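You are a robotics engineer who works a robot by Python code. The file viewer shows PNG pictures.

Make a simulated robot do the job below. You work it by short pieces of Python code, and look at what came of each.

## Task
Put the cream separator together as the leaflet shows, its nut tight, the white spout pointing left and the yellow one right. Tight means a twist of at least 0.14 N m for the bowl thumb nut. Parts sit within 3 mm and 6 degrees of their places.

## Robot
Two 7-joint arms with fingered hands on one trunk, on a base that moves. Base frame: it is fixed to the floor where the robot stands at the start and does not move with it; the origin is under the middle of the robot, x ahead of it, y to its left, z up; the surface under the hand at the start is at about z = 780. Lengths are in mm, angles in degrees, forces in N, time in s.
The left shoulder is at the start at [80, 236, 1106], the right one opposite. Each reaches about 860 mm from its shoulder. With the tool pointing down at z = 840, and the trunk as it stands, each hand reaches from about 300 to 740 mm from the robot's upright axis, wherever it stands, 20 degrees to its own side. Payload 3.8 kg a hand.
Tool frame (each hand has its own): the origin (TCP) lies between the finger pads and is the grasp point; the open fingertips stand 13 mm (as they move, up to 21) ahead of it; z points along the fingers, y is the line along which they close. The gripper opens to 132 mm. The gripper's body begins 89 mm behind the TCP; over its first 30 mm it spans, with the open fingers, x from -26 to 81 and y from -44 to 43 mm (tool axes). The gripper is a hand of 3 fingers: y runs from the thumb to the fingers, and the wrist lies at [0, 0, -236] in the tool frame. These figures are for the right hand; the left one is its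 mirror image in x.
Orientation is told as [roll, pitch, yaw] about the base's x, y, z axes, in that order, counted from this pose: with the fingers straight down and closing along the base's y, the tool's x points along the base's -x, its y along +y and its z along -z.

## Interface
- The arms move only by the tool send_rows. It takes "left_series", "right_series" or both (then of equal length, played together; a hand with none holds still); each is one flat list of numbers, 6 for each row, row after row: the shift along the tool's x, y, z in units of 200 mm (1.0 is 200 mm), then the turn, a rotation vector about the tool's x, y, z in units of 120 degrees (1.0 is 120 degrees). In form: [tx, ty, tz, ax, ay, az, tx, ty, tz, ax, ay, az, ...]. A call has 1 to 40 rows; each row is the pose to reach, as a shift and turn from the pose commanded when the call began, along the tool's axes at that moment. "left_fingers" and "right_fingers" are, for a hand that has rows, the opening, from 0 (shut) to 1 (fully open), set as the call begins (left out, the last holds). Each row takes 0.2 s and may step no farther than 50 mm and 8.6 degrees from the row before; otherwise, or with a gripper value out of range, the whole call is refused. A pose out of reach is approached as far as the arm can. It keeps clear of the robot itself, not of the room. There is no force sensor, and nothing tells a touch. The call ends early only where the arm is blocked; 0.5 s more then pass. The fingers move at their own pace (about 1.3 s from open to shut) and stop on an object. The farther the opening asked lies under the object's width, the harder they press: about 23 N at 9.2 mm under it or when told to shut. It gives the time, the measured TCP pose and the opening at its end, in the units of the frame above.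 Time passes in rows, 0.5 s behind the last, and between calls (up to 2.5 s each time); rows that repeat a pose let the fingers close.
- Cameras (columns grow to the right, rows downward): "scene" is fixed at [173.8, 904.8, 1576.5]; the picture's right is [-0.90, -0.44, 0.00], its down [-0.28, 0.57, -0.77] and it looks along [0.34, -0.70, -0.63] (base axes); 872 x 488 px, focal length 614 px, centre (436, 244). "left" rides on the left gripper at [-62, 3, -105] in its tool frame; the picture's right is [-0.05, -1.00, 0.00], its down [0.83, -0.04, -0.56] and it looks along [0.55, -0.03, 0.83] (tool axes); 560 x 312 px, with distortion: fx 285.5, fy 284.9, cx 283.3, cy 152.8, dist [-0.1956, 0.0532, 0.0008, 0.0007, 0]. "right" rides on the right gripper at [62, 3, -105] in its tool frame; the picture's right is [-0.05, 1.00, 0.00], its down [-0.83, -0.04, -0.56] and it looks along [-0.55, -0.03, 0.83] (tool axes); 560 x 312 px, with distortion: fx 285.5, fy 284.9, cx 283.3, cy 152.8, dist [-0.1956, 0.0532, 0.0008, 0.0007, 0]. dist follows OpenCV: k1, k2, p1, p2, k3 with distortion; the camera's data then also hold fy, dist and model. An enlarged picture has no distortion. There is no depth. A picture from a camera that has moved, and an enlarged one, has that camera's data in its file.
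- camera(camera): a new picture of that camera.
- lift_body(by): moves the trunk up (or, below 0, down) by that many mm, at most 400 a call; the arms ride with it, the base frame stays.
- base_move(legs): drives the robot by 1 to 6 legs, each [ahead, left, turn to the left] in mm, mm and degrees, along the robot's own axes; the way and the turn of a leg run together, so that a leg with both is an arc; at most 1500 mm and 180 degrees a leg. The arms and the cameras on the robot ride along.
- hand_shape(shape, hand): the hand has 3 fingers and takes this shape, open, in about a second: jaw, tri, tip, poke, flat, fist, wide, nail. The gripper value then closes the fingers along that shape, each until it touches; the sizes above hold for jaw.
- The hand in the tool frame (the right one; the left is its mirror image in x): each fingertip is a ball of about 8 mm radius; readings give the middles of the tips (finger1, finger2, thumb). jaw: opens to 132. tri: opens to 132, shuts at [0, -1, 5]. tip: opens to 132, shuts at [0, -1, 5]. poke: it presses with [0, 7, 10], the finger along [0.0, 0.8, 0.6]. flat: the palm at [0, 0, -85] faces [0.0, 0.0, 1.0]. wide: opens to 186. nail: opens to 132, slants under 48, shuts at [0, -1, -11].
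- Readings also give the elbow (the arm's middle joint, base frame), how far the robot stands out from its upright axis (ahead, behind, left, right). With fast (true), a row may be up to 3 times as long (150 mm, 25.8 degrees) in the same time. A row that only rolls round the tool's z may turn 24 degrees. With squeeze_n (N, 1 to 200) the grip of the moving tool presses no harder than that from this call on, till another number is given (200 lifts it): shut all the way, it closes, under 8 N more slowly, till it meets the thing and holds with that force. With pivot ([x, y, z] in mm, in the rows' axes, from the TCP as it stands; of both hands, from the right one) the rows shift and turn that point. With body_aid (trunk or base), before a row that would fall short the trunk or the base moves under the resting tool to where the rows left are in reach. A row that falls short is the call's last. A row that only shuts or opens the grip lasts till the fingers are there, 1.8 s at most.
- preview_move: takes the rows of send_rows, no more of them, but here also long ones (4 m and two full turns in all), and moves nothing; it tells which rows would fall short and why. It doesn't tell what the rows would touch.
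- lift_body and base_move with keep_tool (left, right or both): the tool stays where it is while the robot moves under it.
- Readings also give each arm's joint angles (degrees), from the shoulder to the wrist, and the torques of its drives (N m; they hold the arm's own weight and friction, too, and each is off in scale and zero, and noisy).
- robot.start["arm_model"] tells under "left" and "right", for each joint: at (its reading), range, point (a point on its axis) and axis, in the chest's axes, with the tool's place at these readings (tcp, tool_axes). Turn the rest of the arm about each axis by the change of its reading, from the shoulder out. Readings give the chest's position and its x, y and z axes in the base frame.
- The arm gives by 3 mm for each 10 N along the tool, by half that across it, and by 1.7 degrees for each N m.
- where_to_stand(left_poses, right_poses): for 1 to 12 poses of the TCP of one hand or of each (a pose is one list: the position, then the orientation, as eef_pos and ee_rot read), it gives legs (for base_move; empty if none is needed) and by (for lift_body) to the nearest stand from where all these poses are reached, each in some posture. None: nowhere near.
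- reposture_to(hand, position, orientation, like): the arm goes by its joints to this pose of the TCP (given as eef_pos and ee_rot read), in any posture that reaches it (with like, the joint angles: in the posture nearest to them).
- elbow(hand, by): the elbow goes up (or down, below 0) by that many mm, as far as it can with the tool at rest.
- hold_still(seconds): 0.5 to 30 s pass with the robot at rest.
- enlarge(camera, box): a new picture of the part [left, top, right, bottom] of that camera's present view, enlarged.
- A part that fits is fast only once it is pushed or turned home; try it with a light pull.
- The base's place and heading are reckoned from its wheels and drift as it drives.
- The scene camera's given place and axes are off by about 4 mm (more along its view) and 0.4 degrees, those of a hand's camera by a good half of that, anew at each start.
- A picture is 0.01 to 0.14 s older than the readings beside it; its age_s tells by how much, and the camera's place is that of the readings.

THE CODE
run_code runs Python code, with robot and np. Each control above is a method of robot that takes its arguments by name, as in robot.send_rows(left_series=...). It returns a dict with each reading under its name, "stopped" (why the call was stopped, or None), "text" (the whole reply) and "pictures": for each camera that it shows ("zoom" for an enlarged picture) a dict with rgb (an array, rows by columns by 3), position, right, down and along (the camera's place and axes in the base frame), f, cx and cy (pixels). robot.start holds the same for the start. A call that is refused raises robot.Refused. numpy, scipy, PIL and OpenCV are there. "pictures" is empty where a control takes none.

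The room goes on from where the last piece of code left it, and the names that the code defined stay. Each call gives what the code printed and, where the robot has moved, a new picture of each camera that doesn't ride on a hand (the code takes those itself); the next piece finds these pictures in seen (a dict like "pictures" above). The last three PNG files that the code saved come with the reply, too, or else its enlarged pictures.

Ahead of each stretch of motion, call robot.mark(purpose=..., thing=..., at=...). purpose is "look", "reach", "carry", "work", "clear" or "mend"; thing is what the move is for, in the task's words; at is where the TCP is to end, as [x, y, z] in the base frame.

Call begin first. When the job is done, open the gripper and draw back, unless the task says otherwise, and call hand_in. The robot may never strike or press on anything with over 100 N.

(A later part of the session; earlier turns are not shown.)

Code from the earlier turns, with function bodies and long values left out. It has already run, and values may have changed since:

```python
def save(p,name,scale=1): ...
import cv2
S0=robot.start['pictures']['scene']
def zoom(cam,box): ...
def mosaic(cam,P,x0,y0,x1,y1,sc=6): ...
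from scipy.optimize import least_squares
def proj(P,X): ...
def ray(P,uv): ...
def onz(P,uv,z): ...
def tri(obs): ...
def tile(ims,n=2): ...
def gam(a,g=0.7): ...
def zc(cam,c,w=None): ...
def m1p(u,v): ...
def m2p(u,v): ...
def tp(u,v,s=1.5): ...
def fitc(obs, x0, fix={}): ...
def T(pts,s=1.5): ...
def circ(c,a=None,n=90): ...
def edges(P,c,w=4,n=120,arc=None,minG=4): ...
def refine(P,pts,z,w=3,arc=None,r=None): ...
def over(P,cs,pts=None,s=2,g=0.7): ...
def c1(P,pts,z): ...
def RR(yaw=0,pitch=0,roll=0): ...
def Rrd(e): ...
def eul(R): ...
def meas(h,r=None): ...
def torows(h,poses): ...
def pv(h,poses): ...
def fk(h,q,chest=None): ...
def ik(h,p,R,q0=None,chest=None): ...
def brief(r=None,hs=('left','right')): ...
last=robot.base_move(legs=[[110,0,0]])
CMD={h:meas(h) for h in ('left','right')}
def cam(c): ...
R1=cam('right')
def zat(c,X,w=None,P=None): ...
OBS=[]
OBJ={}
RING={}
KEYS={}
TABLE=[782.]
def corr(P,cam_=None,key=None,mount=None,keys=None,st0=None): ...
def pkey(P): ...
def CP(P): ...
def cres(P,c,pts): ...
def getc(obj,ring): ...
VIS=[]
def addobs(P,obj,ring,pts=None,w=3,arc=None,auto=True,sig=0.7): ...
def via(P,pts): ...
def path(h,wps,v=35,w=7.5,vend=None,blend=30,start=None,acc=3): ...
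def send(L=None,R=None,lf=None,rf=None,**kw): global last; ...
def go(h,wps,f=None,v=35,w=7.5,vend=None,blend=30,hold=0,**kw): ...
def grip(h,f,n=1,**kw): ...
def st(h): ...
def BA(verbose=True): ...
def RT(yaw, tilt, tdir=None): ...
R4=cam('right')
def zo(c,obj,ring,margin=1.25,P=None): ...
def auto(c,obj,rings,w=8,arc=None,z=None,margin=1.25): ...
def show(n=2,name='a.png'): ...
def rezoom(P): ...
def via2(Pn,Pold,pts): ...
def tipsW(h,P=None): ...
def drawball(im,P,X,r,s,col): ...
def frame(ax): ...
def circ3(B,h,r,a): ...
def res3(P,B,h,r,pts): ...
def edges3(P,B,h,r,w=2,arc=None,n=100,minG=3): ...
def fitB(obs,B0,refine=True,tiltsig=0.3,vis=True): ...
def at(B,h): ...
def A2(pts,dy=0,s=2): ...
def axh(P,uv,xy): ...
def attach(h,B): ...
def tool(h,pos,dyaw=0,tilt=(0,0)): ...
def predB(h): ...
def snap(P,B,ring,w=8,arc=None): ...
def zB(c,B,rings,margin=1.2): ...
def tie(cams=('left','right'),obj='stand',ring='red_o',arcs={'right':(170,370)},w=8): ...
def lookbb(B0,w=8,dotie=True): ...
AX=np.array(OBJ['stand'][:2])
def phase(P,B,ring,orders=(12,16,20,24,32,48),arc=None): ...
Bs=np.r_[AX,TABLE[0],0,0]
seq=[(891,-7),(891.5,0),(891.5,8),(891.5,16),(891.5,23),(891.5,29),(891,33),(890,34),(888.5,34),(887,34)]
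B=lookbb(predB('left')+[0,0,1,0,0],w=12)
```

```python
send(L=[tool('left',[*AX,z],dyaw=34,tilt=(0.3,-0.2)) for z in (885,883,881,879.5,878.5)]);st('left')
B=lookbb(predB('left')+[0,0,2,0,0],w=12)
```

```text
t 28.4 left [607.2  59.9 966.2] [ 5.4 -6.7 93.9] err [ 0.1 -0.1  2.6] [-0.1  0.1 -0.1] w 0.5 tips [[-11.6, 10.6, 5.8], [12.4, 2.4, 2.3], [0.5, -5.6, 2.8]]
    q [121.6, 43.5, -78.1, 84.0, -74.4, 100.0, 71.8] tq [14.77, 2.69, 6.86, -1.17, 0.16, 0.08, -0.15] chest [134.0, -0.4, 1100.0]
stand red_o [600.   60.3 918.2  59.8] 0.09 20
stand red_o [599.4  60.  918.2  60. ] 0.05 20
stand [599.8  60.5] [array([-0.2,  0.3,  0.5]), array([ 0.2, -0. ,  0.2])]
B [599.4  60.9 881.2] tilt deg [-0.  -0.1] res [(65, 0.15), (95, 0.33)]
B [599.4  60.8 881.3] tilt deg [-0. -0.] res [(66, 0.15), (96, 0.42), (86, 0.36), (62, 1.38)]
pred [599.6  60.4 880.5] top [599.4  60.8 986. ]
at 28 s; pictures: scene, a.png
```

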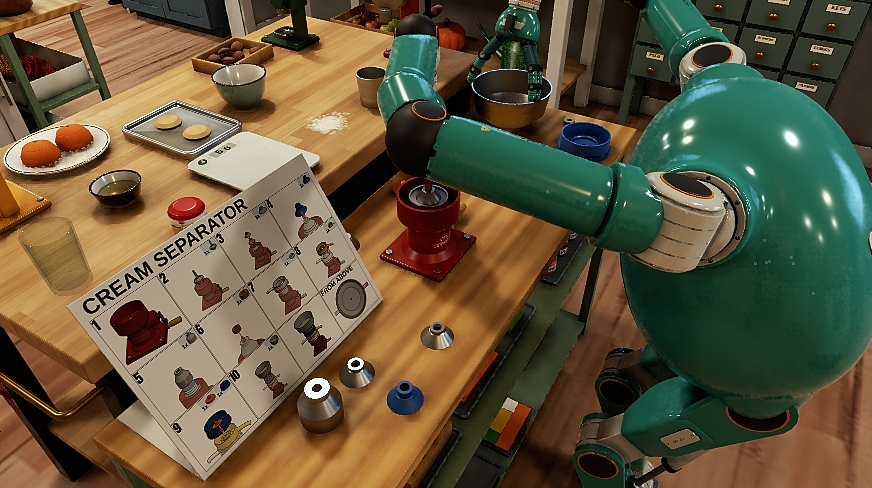

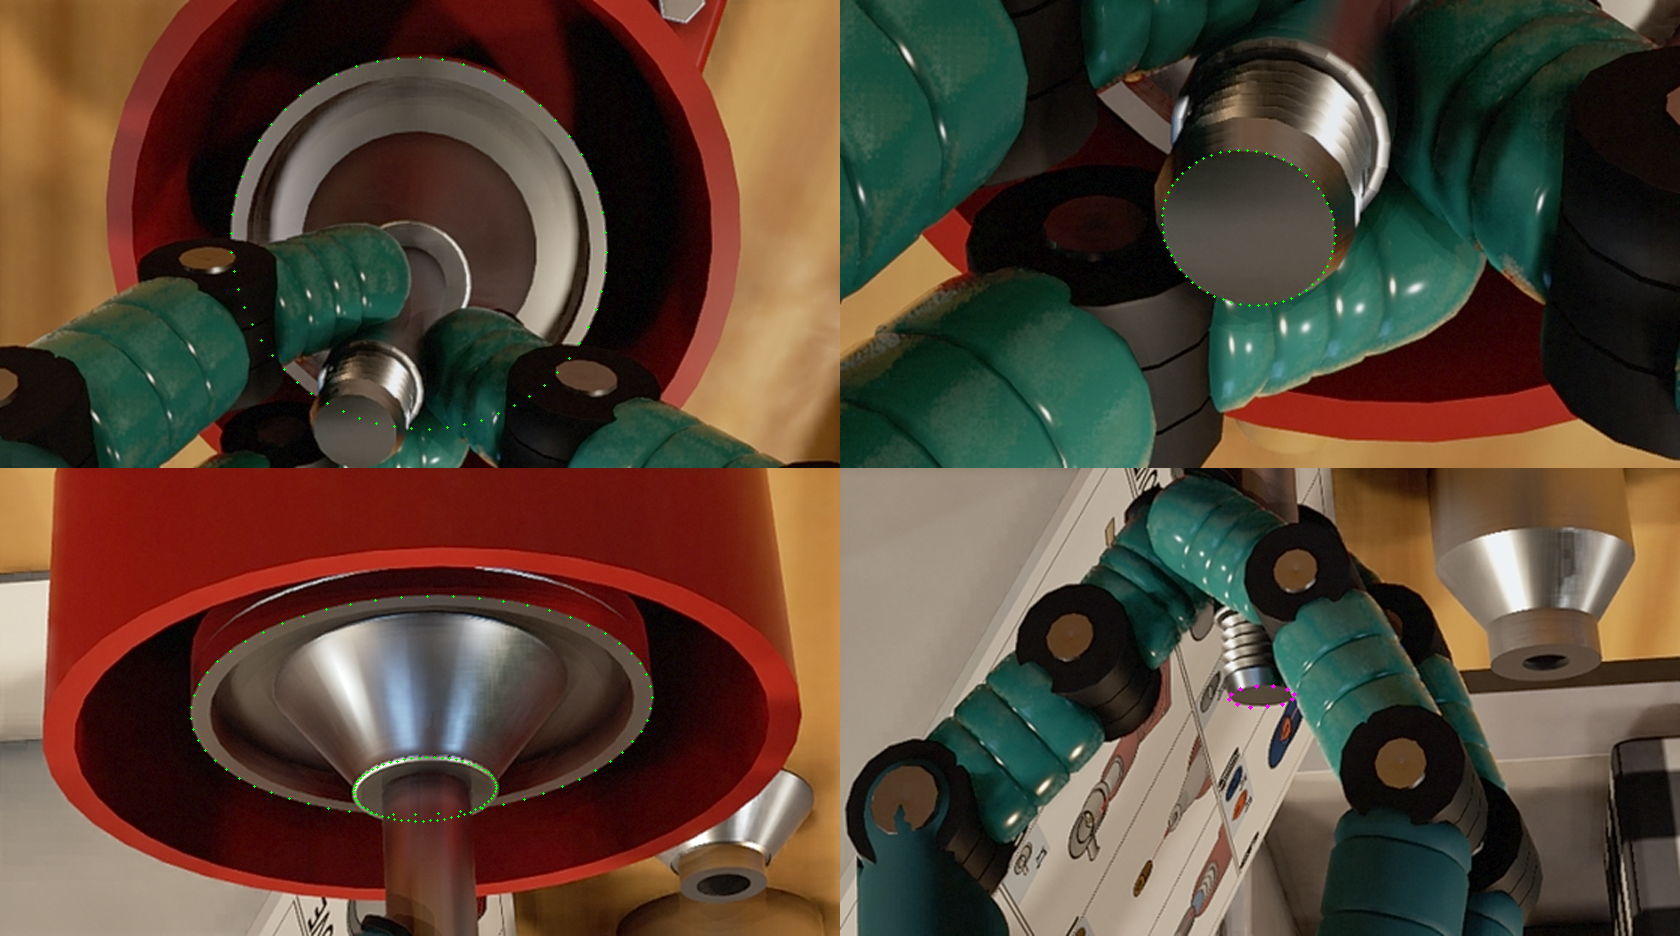

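```python
BB=B.copy()
robot.mark(purpose='clear',thing='bowl base',at=[600,62,1012])
p,R=CMD['left']
send(L=[(p+[0,0,1.5],R),(p+[-1,0,2],R),(p+[-2,0,2.5],R)],lf=0.34);st('left')
d=np.array(OBJ['d1'][:2]);print(d,TABLE)
robot.mark(purpose='reach',thing='disc',at=[d[0]+1.5,d[1],807])
go('left',[((602,61,1025),RR(90)),((*(d+[1.5,0]),960),RR(90)),((*(d+[1.5,0]),830),RR(90))],v=38,blend=30,vend=6)
OBJ['bb3']=[*AX,881.2]
auto('left','d1',['d_top','d_foot'],w=20,margin=2.8);auto('right','stand','red_o',arc=(170,370));auto('right','bb3','bb_top',w=5)
z=zo('right','d1','d_foot');VIS.append(cv2.resize(gam(z),None,fx=1.5,fy=1.5))
show();BA(['d1','bb3','stand','d_top','d_foot'])
```

```text
t 29.5 left [605.9  61.  966.8] [ 5.4 -6.9 93.9] err [0.8 1.  0.7] [ 0.1  0.1 -0.1] w 47.1 tips [[-11.2, 32.3, 4.2], [12.4, 33.3, 5.2], [0.5, -31.0, 2.8]]
    q [121.6, 43.5, -78.1, 84.5, -74.3, 100.0, 72.2] tq [16.08, 2.82, 8.21, -1.54, 0.12, 0.13, -0.16] chest [134.1, -0.4, 1099.9]
[484.  261.9] [np.float64(777.8667913474815)]
t 33.0 left [486.2 262.7 829.4] [ 0.   0.  90.2] err [ 0.7  0.8 -0.6] [0.  0.  0.2] w 45.5 tips [[-12.1, 30.2, 4.7], [12.4, 30.8, 5.0], [0.5, -31.0, 2.8]]
    q [95.4, 87.6, -80.3, 131.2, -92.3, 74.3, 66.3] tq [8.91, 4.01, 7.31, -0.48, 0.02, -0.17, -0.17] chest [133.7, 0.2, 1103.1]
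d1 d_top [485.3 263.9 803.1  12. ] 0.04 20
d1 d_foot [485.4 260.7 778.4  29.5] 0.07 20
stand red_o [599.4  60.  918.2  60. ] 0.05 20
bb3 bb_top [599.1  59.7 985.5   4.9] 0.02 20
mount scene -0.38 -1.90 -0.58 -0.44 -0.06 0.02 | sd 1.56 1.39 1.67 0.05 0.07 0.06
mount left -0.81 0.67 6.59 0.09 -0.02 -0.03 | sd 0.48 0.74 0.99 0.05 0.06 0.08
mount right -1.54 2.34 2.93 -0.05 -0.13 0.02 | sd 0.60 0.92 0.92 0.04 0.06 0.06
table 777.9 sd 1.2
 obj bb3 599.98 63.38 880.25 | sd 1.27 7.21 2.67
 obj d1 484.19 262.22 | sd 0.54 0.54
 obj stand 599.82 60.69 | sd 0.43 0.44
 ring d_foot 0.73 29.19 | sd 0.30 0.06
 ring d_top 25.10 12.61 | sd 0.31 0.04
 key right 539.00 -299.50 1102.90 : 0.15 -0.01 0.19 0.01 -0.01 -0.01
 key left 482.60 325.40 934.10 : -0.96 -0.60 -0.52 0.12 0.02 -0.01
 key right 539.00 -299.40 1102.80 : 0.20 0.01 0.18 0.01 -0.01 -0.01
bad: [('left', 'bd', 'bd_foot', 2.7), ('scene', 'ch', 'ch_foot', 2.1), ('left', 'd1', 'd_top', 2.7), ('left', 'd1', 'd_foot', 3.0)]
at 33 s; pictures: scene, a.png
```

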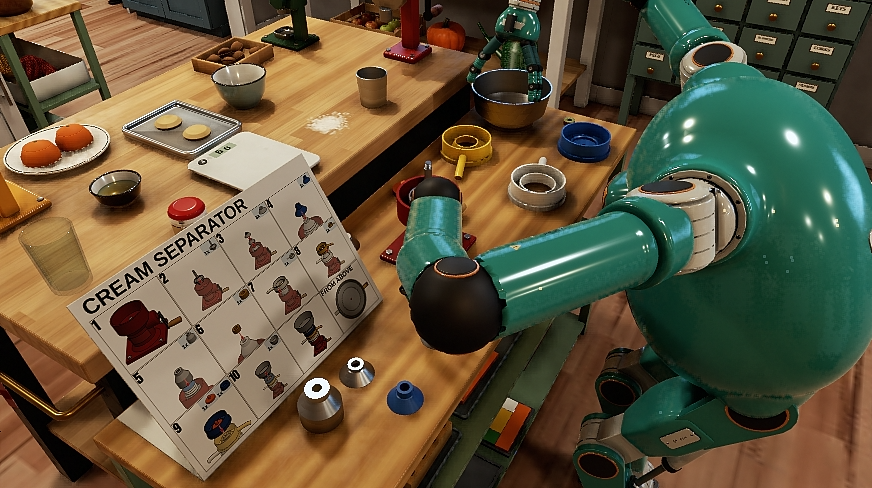

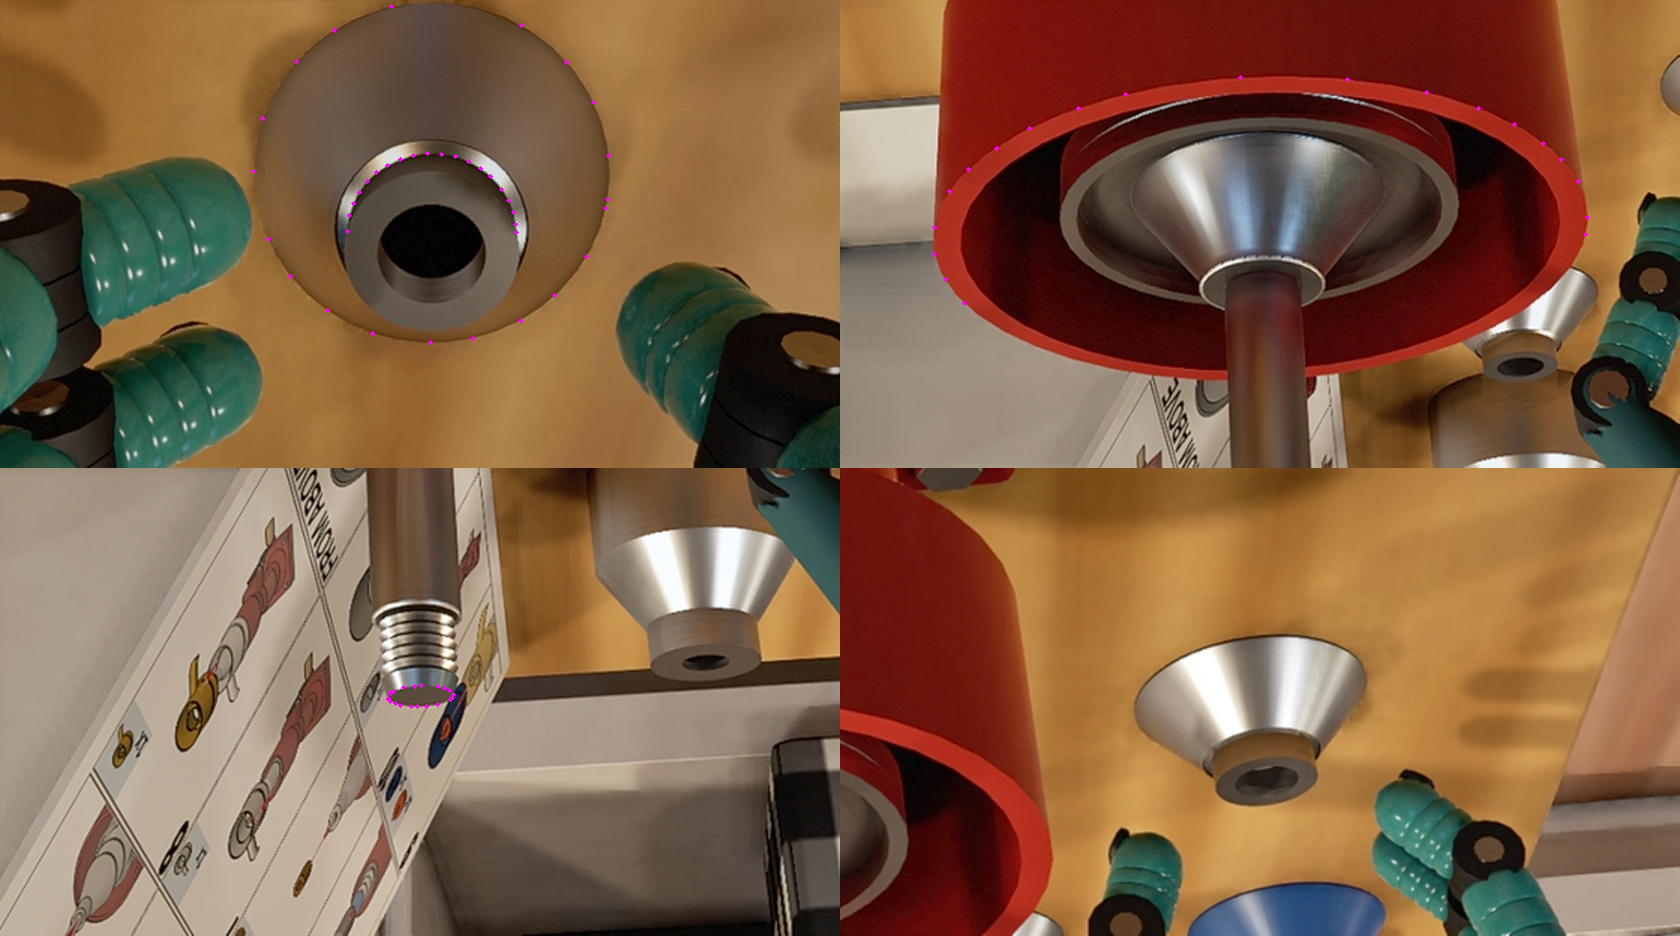

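```python
OBS[:]=[o for o in OBS if not (o['obj']=='bb3')]
oP=[o for o in OBS if o['obj']=='d1' and o['cam']=='left'][0]['P']
z=zo('left','d1','d_top',2.8)
addobs(z,'d1','d_top',via2(z,oP,T([(344,255),(432,170),(520,252),(432,330)])),w=2)
addobs(z,'d1','d_hole',via2(z,oP,T([(378,253),(432,204),(486,253),(432,303)])),w=2)
RING['d_sh']=[18,14]
addobs(z,'d1','d_sh',via2(z,oP,T([(335,230),(360,168),(432,139),(503,170),(529,230)])),auto=False)
BA(['d1','stand','d_top','d_foot','d_hole','d_sh'])
MN={'left':np.array([-62,3,-105.]),'right':np.array([62,3,-105.])}
def off(h):
    """true TCP (by the tied camera) minus commanded"""
    P=cam(h);P['cam']=h;k=KEYS.get(pkey(P),np.zeros(6))
    return P['position']+k[:3]-CMD[h][1]@MN[h]-CMD[h][0]
print(off('left'))
z=zo('right','d1','d_foot');z=zc('right',(365,180));z['cam']='right'
im=cv2.resize(gam(z),None,fx=3,fy=3,interpolation=cv2.INTER_CUBIC)
for X in CMD['left'][0]+off('left')+np.array(last['left_fingertips'])@CMD['left'][1].T: drawball(im,CP(z),X,8,3,(255,255,0))
for rg in ('d_top','d_foot'):
    for q in proj(CP(z),circ(getc('d1',rg),n=40)): cv2.circle(im,(int(q[0]*3),int(q[1]*3)),1,(0,255,0),-1)
save(im,'a.png')
```

```text
d1 d_top [484.3 260.7 803.   12.6] 0.03 20
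d1 d_hole [484.3 261.1 803.9   7.8] 0.03 20
mount scene -0.80 -2.44 0.36 -0.45 -0.04 -0.00 | sd 1.55 1.39 1.67 0.05 0.07 0.06
mount left -0.75 0.53 6.48 0.02 -0.02 -0.01 | sd 0.48 0.74 0.99 0.05 0.06 0.07
mount right -1.56 2.47 2.95 -0.06 -0.13 0.02 | sd 0.60 0.92 0.92 0.04 0.06 0.06
table 778.2 sd 1.2
 obj d1 484.30 261.87 | sd 0.54 0.54
 obj stand 599.85 60.57 | sd 0.43 0.44
 ring d_foot 0.62 29.14 | sd 0.30 0.06
 ring d_hole 25.26 7.77 | sd 0.38 0.06
 ring d_sh 17.91 14.47 | sd 0.53 0.10
 ring d_top 25.22 12.52 | sd 0.31 0.04
 key right 539.00 -299.50 1102.90 : 0.15 -0.01 0.20 0.01 -0.01 -0.01
 key left 482.60 325.40 934.10 : -1.00 0.32 -1.18 0.02 0.01 -0.01
 key right 539.00 -299.40 1102.80 : 0.21 0.02 0.18 0.01 -0.01 -0.01
bad: [('left', 'bd', 'bd_foot', 2.6), ('scene', 'ch', 'ch_foot', 2.1)]
[-0.9  1.8 -2.1]
at 33 s; pictures: a.png
```

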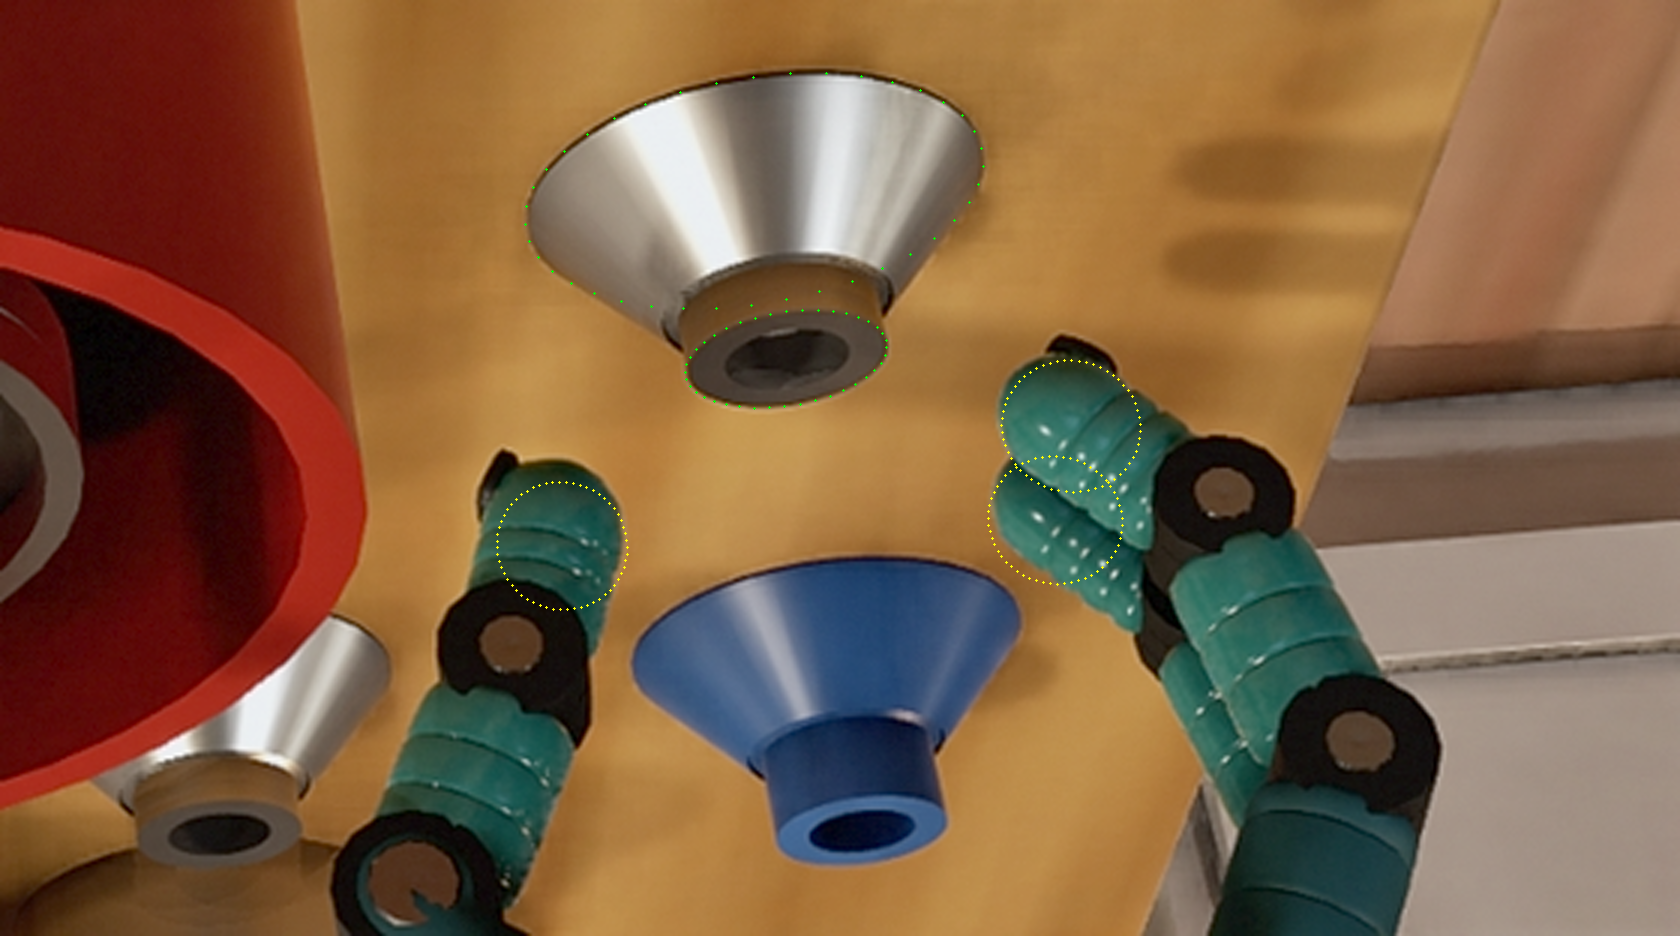

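```python
o=off('left');g=np.array([OBJ['d1'][0]+1.4,OBJ['d1'][1],TABLE[0]+28.0])-o
p=path('left',[(g,RR(90))],v=10,vend=2);send(L=p)
grip('left',0.0,squeeze_n=8)
z=zo('left','d1','d_foot',1.6);z2=zo('right','d1','d_foot')
save(tile([over(CP(z),[getc('d1','d_top'),getc('d1','d_foot')],s=1.5),over(CP(z2),[getc('d1','d_top'),getc('d1','d_foot')],s=1.5)]),'a.png')
```

```text
t 35.9 left [486.7 259.9 807.9] [ 0.   0.  90.2] err [ 0.1 -0.2 -0.4] [0.  0.  0.2] w 19.4 tips [[-12.0, 19.9, 5.3], [12.3, 18.4, 5.5], [-0.1, -19.7, 3.9]]
    q [93.1, 85.7, -81.2, 130.3, -95.5, 72.7, 67.4] tq [9.35, 4.75, 7.44, 0.07, 0.01, -0.01, -0.16] chest [133.7, 0.1, 1103.1]
at 36 s; pictures: scene, a.png
```

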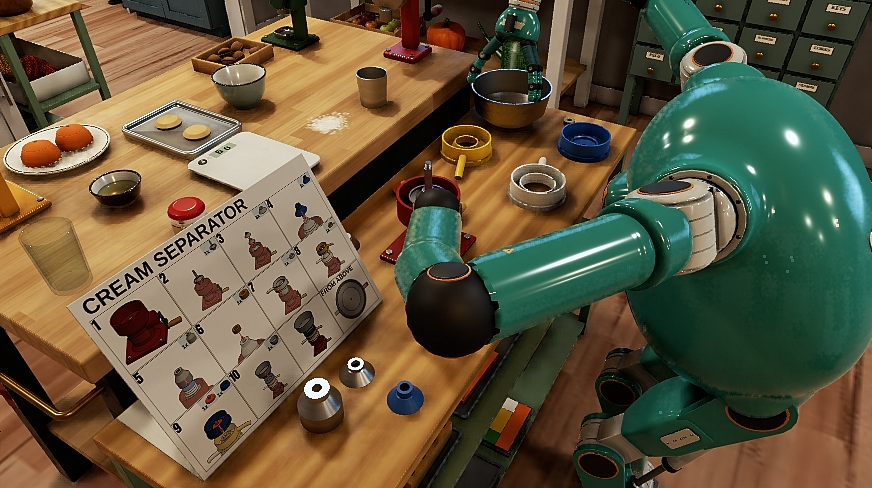

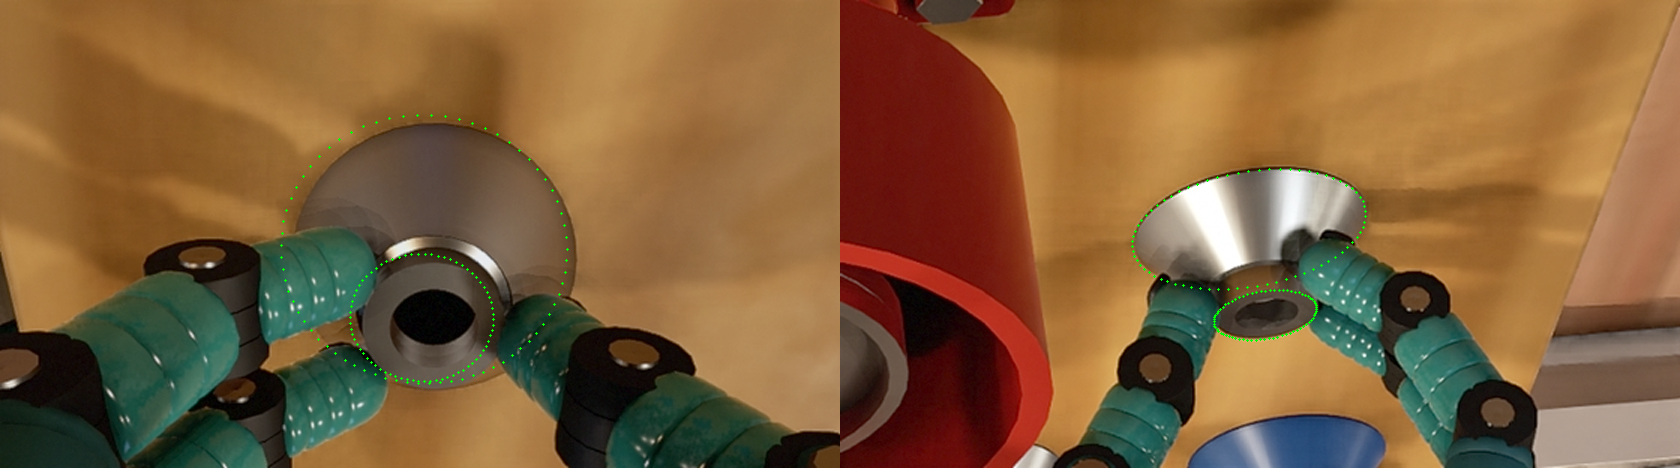

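```python
AX=np.array(OBJ['stand'][:2])
def carry_disc(name,zh=1022,via=None):
    robot.mark(purpose='carry',thing=name,at=[601.5,60,zh])
    p0=CMD['left'][0]
    w=[((p0[0],p0[1],900),RR(90))]+(via or [((0.55*p0[0]+0.45*601.5,0.55*p0[1]+0.45*60,zh+10),RR(90))])+[((601.5,60,zh+10),RR(90)),((601.5,60,zh),RR(90))]
    go('left',w,v=36,blend=30,vend=5)
def lookdisc(B0,k='d',w=14,dotie=True,right=True):
    if dotie: tie()
    zl=zB('left',B0,[k+'_foot',k+'_top'],1.3);zr=zB('right',B0,[k+'_foot',k+'_top'])
    B=fitB([snap(zl,B0,k+'_foot',w),snap(zl,B0,k+'_hole',w)],B0,vis=False,tiltsig=0.1)
    ob=[snap(zl,B,k+'_foot',1),snap(zl,B,k+'_hole',1),snap(zl,B,k+'_top',1)]
    if right: ob+=[snap(zr,B,k+'_foot',6,(170,370))]
    B=fitB(ob,B);print('pred',B0[:3],'top',at(B,RING[k+'_top'][0]));return B
carry_disc('disc')
B0=np.r_[CMD['left'][0]+[-2.3,1.5,-30],0,0]
B=lookdisc(B0);show()
```

```text
t 39.6 left [ 600.9   59.5 1020.5] [ 0.   0.  90.2] err [-0.6 -0.5 -1.5] [0.  0.  0.2] w 18.1 tips [[-12.1, 18.8, 5.3], [11.8, 15.1, 4.3], [0.0, -16.9, 3.4]]
    q [125.6, 49.8, -74.3, 90.7, -72.6, 97.2, 70.3] tq [15.99, 3.24, 8.55, -1.91, 0.19, 0.01, -0.12] chest [135.1, 0.1, 1100.2]
stand red_o [599.7  61.1 918.4  59.8] 0.04 20
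stand red_o [599.6  60.1 918.4  60. ] 0.07 20
stand [599.8  60.6] [array([ 0.1, -0.2,  0.4]), array([ 0.1, -0. ,  0.2])]
B [600.2  62.5 991.9] tilt deg [-4.5 -2.8] res [(64, 0.36), (99, 0.31)]
B [600.2  62.6 991.7] tilt deg [-4.6 -3.2] res [(70, 0.37), (99, 0.22), (55, 0.5), (87, 0.34)]
pred [599.2  61.5 992. ] top [ 598.2   61.2 1016.8]
at 40 s; pictures: scene, a.png
```

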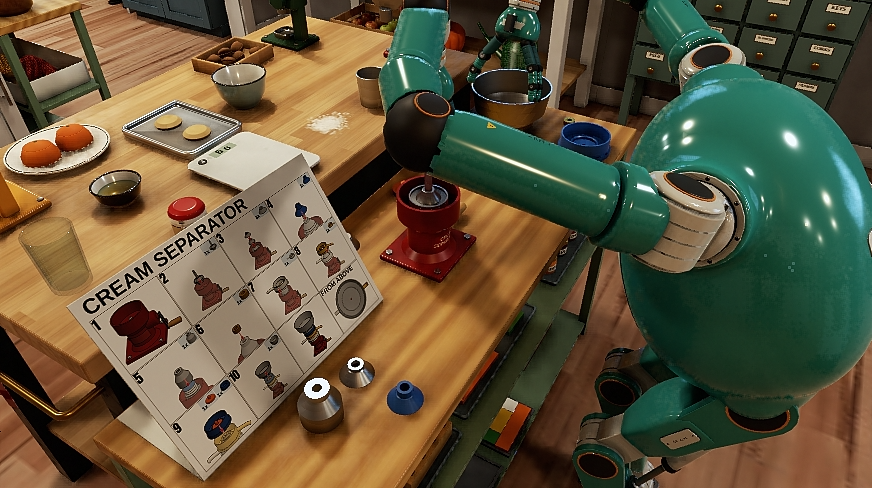

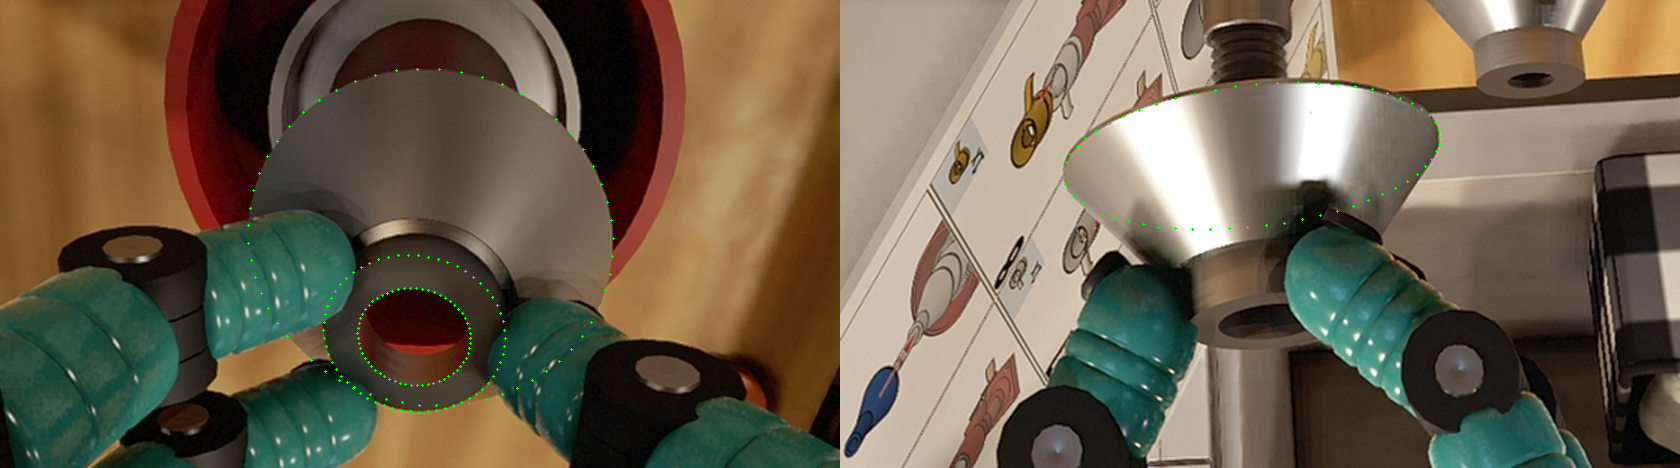

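```python
def lower_disc(B,zseat,name):
    attach('left',B)
    t1=tool('left',[*AX,978]);t2=tool('left',[*AX,950]);t3=tool('left',[*AX,zseat])
    robot.mark(purpose='carry',thing=name,at=list(map(float,t3[0])))
    ps=path('left',[t1,t2],v=8,w=3,blend=4,vend=50,acc=2)
    ps+=path('left',[t3],v=14,blend=4,vend=2.5,start=t2,acc=0.3)
    ok=send(L=ps);st('left');return ok
lower_disc(B,909,'disc')
B=lookdisc(predB('left'));show()
```

```text
t 42.5 left [602.9  59.3 941.2] [ 4.3  3.3 90.2] err [-0.6 -0.4  2. ] [-0.1 -0.3  0.1] w 18.2 tips [[-12.1, 18.8, 5.3], [11.8, 15.1, 4.3], [0.0, -16.9, 3.4]]
    q [116.4, 49.7, -75.7, 92.1, -75.2, 90.0, 68.3] tq [13.91, 3.49, 7.47, -0.89, 0.07, 0.11, -0.1] chest [135.0, 0.0, 1100.2]
stand red_o [600.5  59.7 918.3  60.6] 0.06 20
stand red_o [599.5  60.  918.3  60. ] 0.08 20
stand [599.9  60.6] [array([-0.7,  0.2, -0.8]), array([ 0.2, -0. ,  0.2])]
B [600.2  61.3 909.4] tilt deg [-0.2 -0.5] res [(66, 0.35), (58, 0.17)]
B [600.2  61.5 910.4] tilt deg [-0.   0.3] res [(67, 0.3), (59, 0.06), (51, 0.2), (100, 0.15)]
pred [599.9  60.6 909. ] top [600.2  61.6 935.7]
at 43 s; pictures: scene, a.png
```

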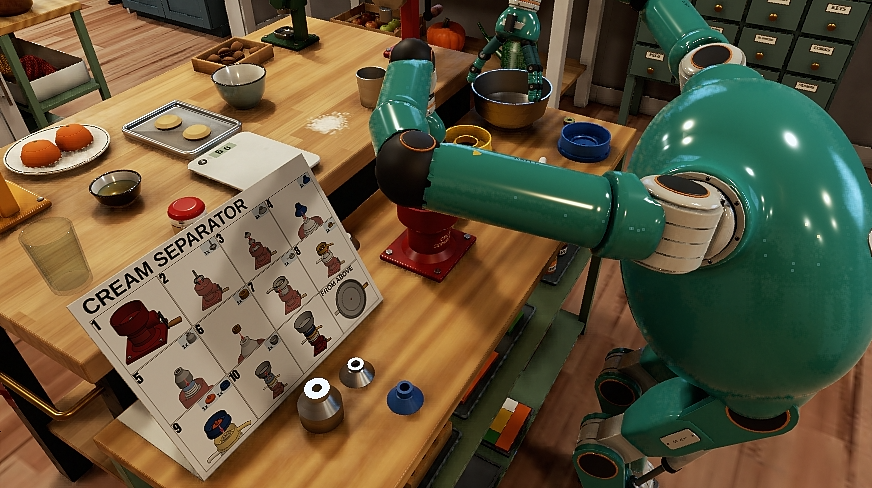

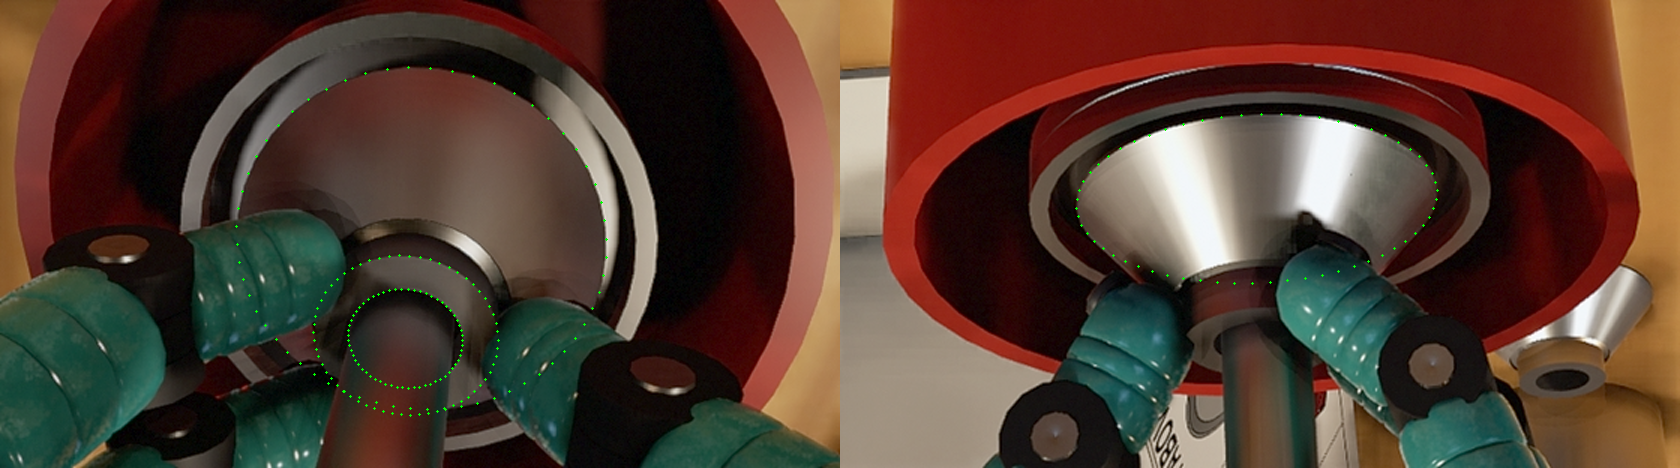

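```python
R4['cam']='right'
print('leaflet top',tri([(CP(S0),(301,152)),(CP(R4),(449/2,(1214-624)/2))]),onz(CP(S0),[(381,301),(205,479)],778))
def release_to(name,xy,zh=830,f=0.34,via=None,yaw=90):
    p,R=CMD['left']
    robot.mark(purpose='clear',thing=name[0],at=[601,60,1015])
    send(L=[(p+[0,0,1],R),(p+[0,0,2],R)],lf=f)
    robot.mark(purpose='reach',thing=name[1],at=[xy[0],xy[1],zh-22])
    w=[((601.5,60,1030),RR(90))]+(via or [((xy[0]-10,xy[1]-60,940),RR(yaw))])+[((*xy,zh+50),RR(yaw)),((*xy,zh),RR(yaw))]
    go('left',w,v=38,blend=30,vend=6)
d=np.array(OBJ['d2'][:2])+[2,-1.5]
release_to(('disc','disc'),d,via=[((560,200,1000),RR(90))])
def lookpart(obj,k='d'):
    z=zo('left',obj,k+'_foot',1.5)
    auto('left',obj,[k+'_foot',k+'_hole'],w=14,z=z);BA([obj]);print('off',off('left'))
lookpart('d2')
auto('right','stand','red_o',arc=(170,370));BA(False)
B0=np.r_[AX,910,0,0];zr=zB('right',B0,['d_foot','d_top'])
fitB([snap(zr,B0,'d_foot',3,(170,370)),snap(zr,B0,'d_top',3)],B0,tiltsig=0.02);show()
```

```text
leaflet top (array([ 762.1,  207.2, 1043.4]), [np.float64(0.3024604312260688), np.float64(0.3024604312259487)]) [[615.  228.1 778. ]
 [661.9 639.4 778. ]]
t 47.3 left [570.  387.6 828.5] [ 0.1  0.2 90.2] err [ 0.9 -1.  -1.5] [-0.2  0.1  0.2] w 44.4 tips [[-12.1, 31.5, 4.8], [12.3, 29.7, 4.9], [0.4, -31.1, 3.9]]
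    q [92.0, 92.7, -79.1, 105.9, -84.3, 73.1, 34.5] tq [9.61, 5.52, 8.43, -0.5, 0.0, -0.12, -0.04] chest [134.7, -0.3, 1100.5]
d2 d_foot [567.2 388.6 778.8  29.3] 0.06 20
d2 d_hole [567.2 388.6 803.4   7.8] 0.03 20
mount scene -1.00 -2.55 1.26 -0.44 -0.03 -0.00 | sd 1.45 1.36 1.52 0.05 0.07 0.06
mount left -0.73 0.46 6.50 0.02 -0.02 -0.00 | sd 0.45 0.73 0.95 0.05 0.06 0.07
mount right -1.58 2.60 3.12 -0.06 -0.14 0.02 | sd 0.58 0.90 0.89 0.04 0.06 0.06
table 778.4 sd 1.1
 obj d2 567.19 389.78 | sd 0.58 0.57
 key left 607.80 128.30 1042.10 : -0.68 0.15 -0.77 0.01 0.01 -0.00
 key right 538.90 -299.60 1102.80 : 0.17 -0.00 0.23 0.01 -0.01 -0.01
 key left 565.40 450.60 933.80 : -0.06 0.81 -0.50 0.02 -0.01 -0.00
bad: [('left', 'bd', 'bd_foot', 2.6), ('scene', 'ch', 'ch_foot', 2.1)]
off [-0.8  0.8 -1.7]
stand red_o [599.9  60.6 918.5  60.1] 0.06 20
B [600.5  63.  909.7] tilt deg [-0.1 -0. ] res [(100, 0.26), (81, 0.26)]
at 47 s; pictures: scene, a.png
```

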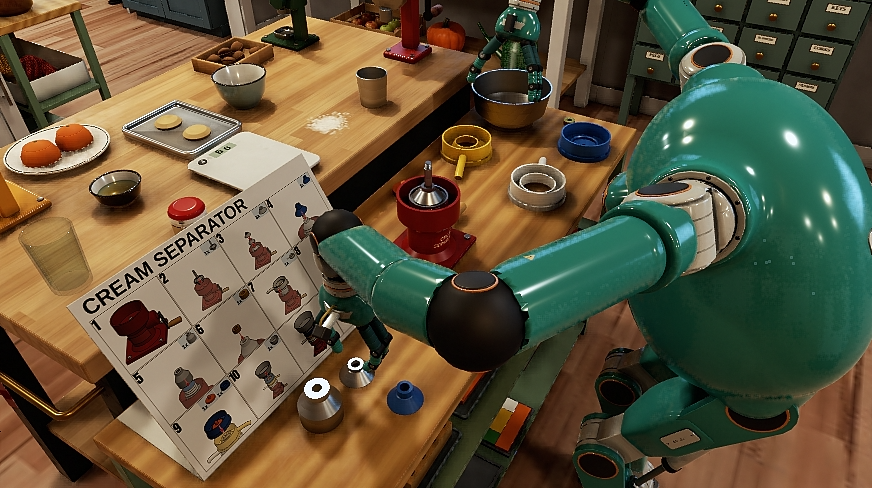

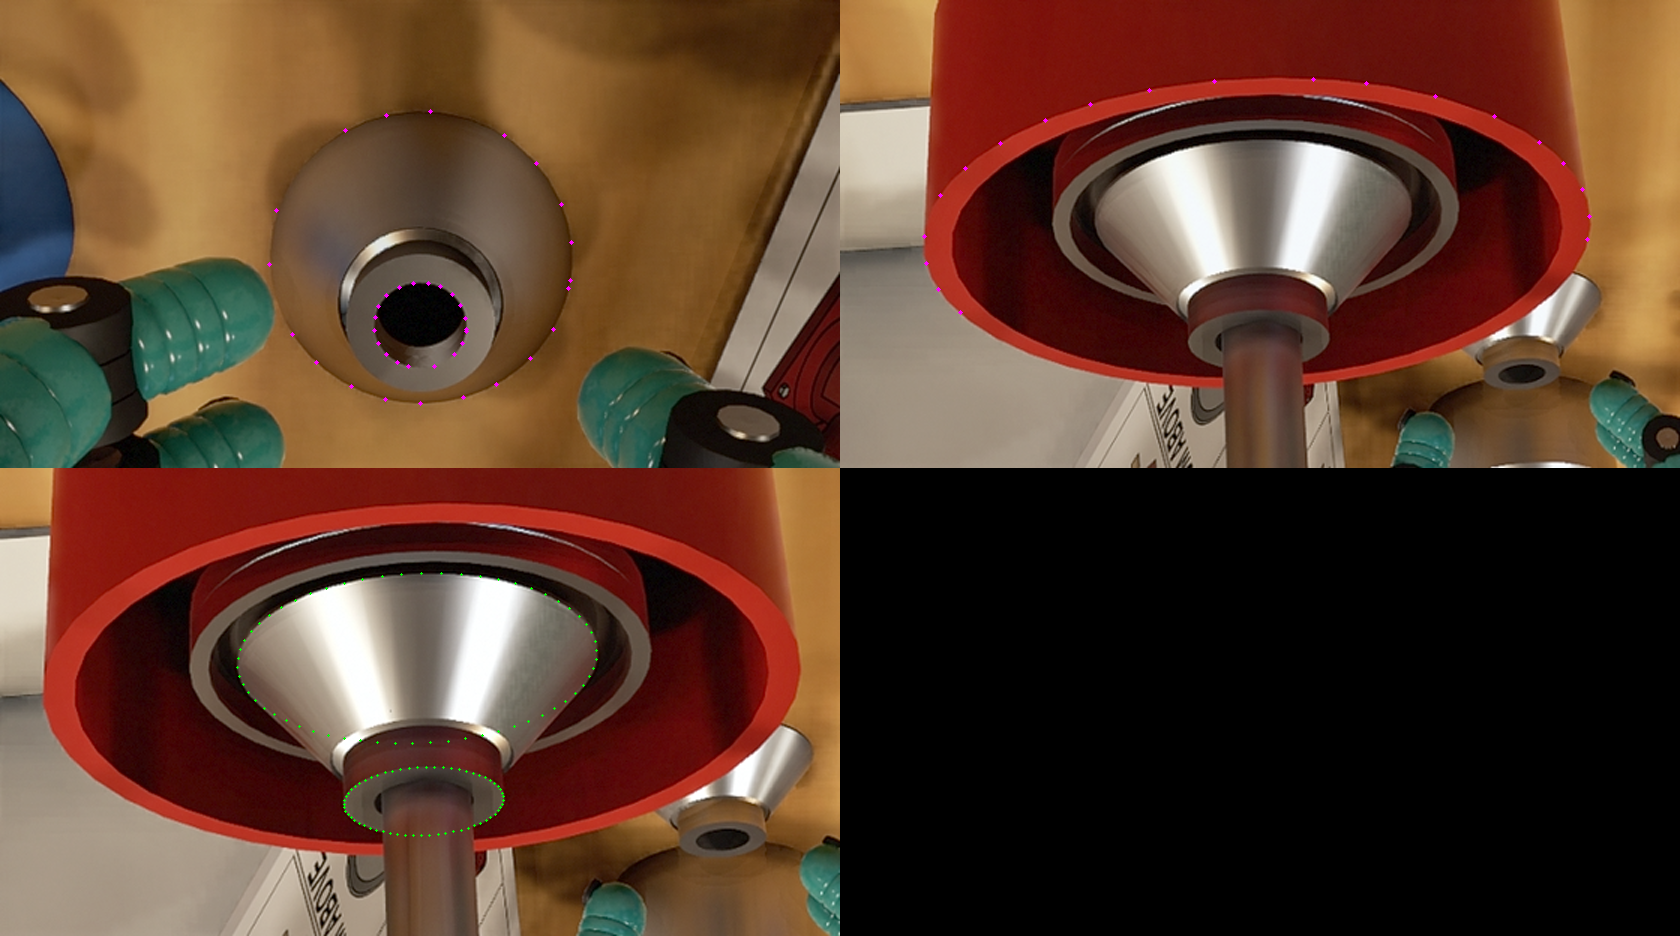

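```python
def grab_disc(obj,h=28.0,yaw=90):
    o=off('left');ty=RR(yaw)[:,1]
    g=np.array([OBJ[obj][0],OBJ[obj][1],TABLE[0]+h])-1.4*ty-o
    send(L=path('left',[(g,RR(yaw))],v=10,vend=2))
    grip('left',0.0,squeeze_n=7)
    return last['left_gripper_width']
w=grab_disc('d2')
if 15<w<24:
    carry_disc('disc',via=[((560,200,1020),RR(90))])
    B=lookdisc(np.r_[CMD['left'][0]+[-1.5,2,-30],0,0]);show()
```

```text
t 50.5 left [568.  389.4 808.9] [ 0.2  0.2 90.2] err [-1.4  0.4  0.8] [-0.2  0.2  0.2] w 19.2 tips [[-12.2, 18.4, 5.4], [11.7, 16.8, 4.9], [-0.2, -17.6, 3.2]]
    q [90.0, 91.2, -81.2, 105.0, -85.8, 69.9, 34.5] tq [9.68, 4.97, 7.9, -1.09, 0.06, -0.16, -0.14] chest [132.5, 0.6, 1104.5]
t 54.4 left [ 603.8   61.  1021.9] [ 0.1  0.1 90.2] err [ 2.3  1.  -0.1] [-0.1  0.1  0.2] w 18.2 tips [[-12.2, 16.3, 5.3], [11.7, 16.8, 4.9], [-0.3, -17.5, 3.2]]
    q [123.5, 49.2, -72.7, 90.1, -73.8, 97.9, 70.1] tq [15.42, 3.06, 8.16, -1.14, 0.02, -0.2, -0.09] chest [132.8, 0.7, 1104.2]
stand red_o [600.5  58.6 918.5  60. ] 0.05 20
stand red_o [599.7  60.2 918.5  59.9] 0.07 20
stand [600.1  60.5] [array([-0.5,  1.5, -0. ]), array([ 0.1, -0.1,  0.2])]
B [602.4  59.  992.6] tilt deg [-3.   0.5] res [(56, 0.39), (97, 0.14)]
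B [602.6  58.9 992.4] tilt deg [-3.5  0.6] res [(70, 0.34), (97, 0.05), (70, 0.28), (84, 0.24)]
pred [600.  62. 992.] top [ 601.1   59.2 1017.6]
at 54 s; pictures: scene, a.png
```

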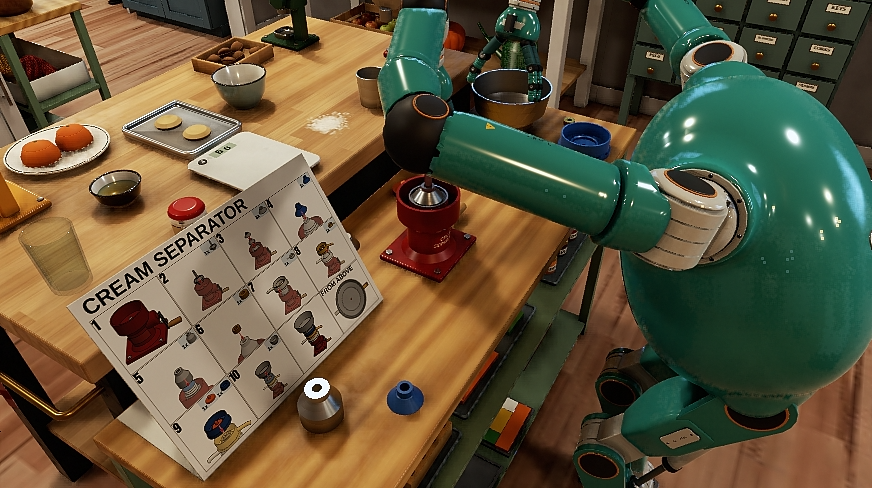

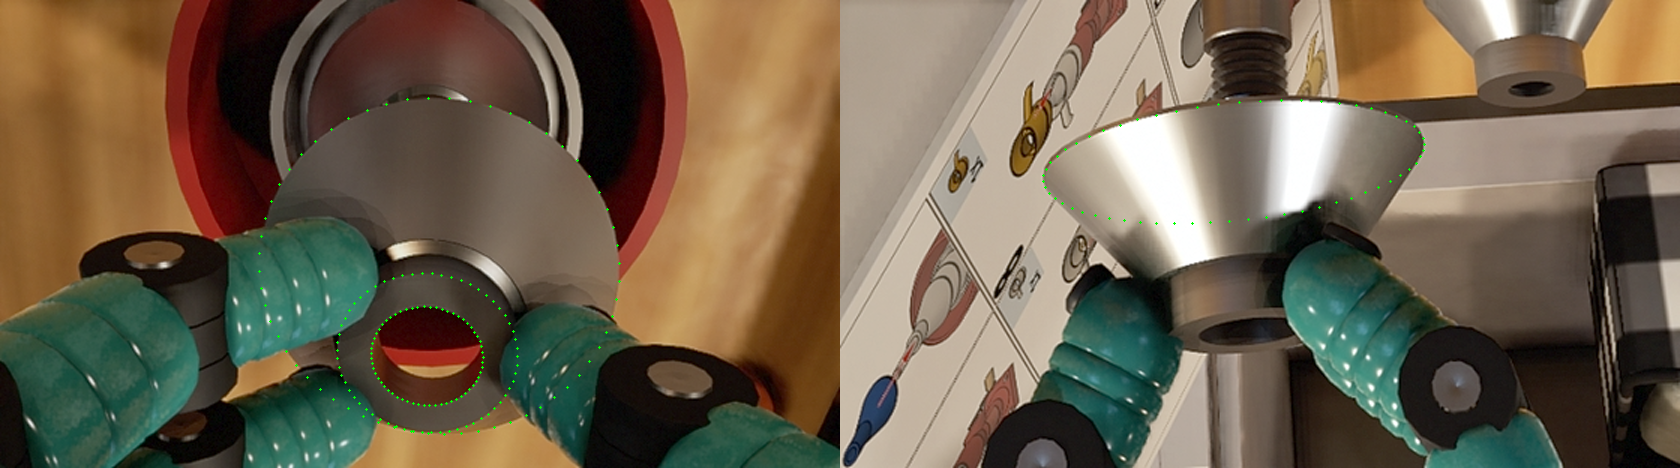

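```python
AX=np.array(OBJ['stand'][:2])
lower_disc(B,919,'disc')
B=lookdisc(predB('left'));show()
# big table's edge
R1['cam']='right'
for zz in (800,830,860,890):
    print(zz,onz(CP(S0),[m2p(372,42),m1p(190,140),(340,165)],zz)[:,:2].ravel(),onz(CP(R1),[(300,226),(400,222)],zz)[:,:2].ravel(),onz(CP(R4),[(150,(950-624)/2),(230,(1120-624)/2)],zz)[:,:2].ravel())
for y in (0,-30,-90):
    q,e=ik('left',np.array([757.5,122.5,808]),RR(y));print(y,q,e,fk('left',q)[2][[3,5]])
```

```text
t 57.2 left [599.2  62.1 951.1] [ 3.2 -0.6 90.2] err [-1.5  0.8  2.5] [ 0.  -0.3  0.2] w 18.6 tips [[-12.2, 16.3, 5.3], [11.7, 16.8, 4.9], [-0.3, -17.5, 3.2]]
    q [118.1, 48.6, -76.7, 92.4, -76.2, 92.6, 70.2] tq [14.23, 2.35, 7.4, -1.25, 0.26, 0.14, -0.12] chest [134.1, 0.8, 1102.9]
stand red_o [600.2  60.1 918.7  60.2] 0.04 20
stand red_o [599.8  60.1 918.7  59.9] 0.05 20
stand [600.1  60.5] [array([-0.1,  0.2, -0.3]), array([ 0.1, -0. ,  0.2])]
B [598.1  61.9 918.9] tilt deg [-1.3  0.4] res [(54, 0.22), (48, 0.32)]
B [598.1  62.  920. ] tilt deg [-1.3  1.2] res [(59, 0.3), (48, 0.23), (48, 0.28), (94, 0.18)]
pred [600.1  60.5 919. ] top [597.6  62.5 945.2]
800 [ 853.9 -826.4  900.2    1.3  913.5 -102.7] [ 919.  -118.7  925.9  132.2] [911.9 112.1 986.5 743.3]
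830 [ 827.7 -759.7  872.3   36.1  885.   -63.9] [ 885.2 -119.5  891.6  115.4] [875.3  71.8 942.6 640.7]
860 [ 801.6 -693.   844.4   70.8  856.6  -25.1] [ 851.3 -120.3  857.3   98.6] [838.7  31.5 898.6 538. ]
890 [ 775.5 -626.3  816.5  105.6  828.2   13.6] [ 817.5 -121.1  823.1   81.8] [802.1  -8.8 854.7 435.4]
0 [106.5  33.8 -82.   47.  -85.8  81.1 -54.3] 0.009332719137766078 [[ 501.2  270.2 1088.2]
 [ 757.5  122.6 1044.3]]
-30 [106.4  33.8 -81.7  47.  -86.1  81.2 -84.3] 0.01075282949799664 [[ 501.2  270.2 1087.7]
 [ 757.6  122.5 1044.3]]
-90 [ 108.6   17.5 -146.5    2.5  -10.9   84.5  171.5] 85.1852331999127 [[ 496.1  199.2 1050.6]
 [ 794.   178.1 1036.6]]
at 57 s; pictures: scene, a.png
```

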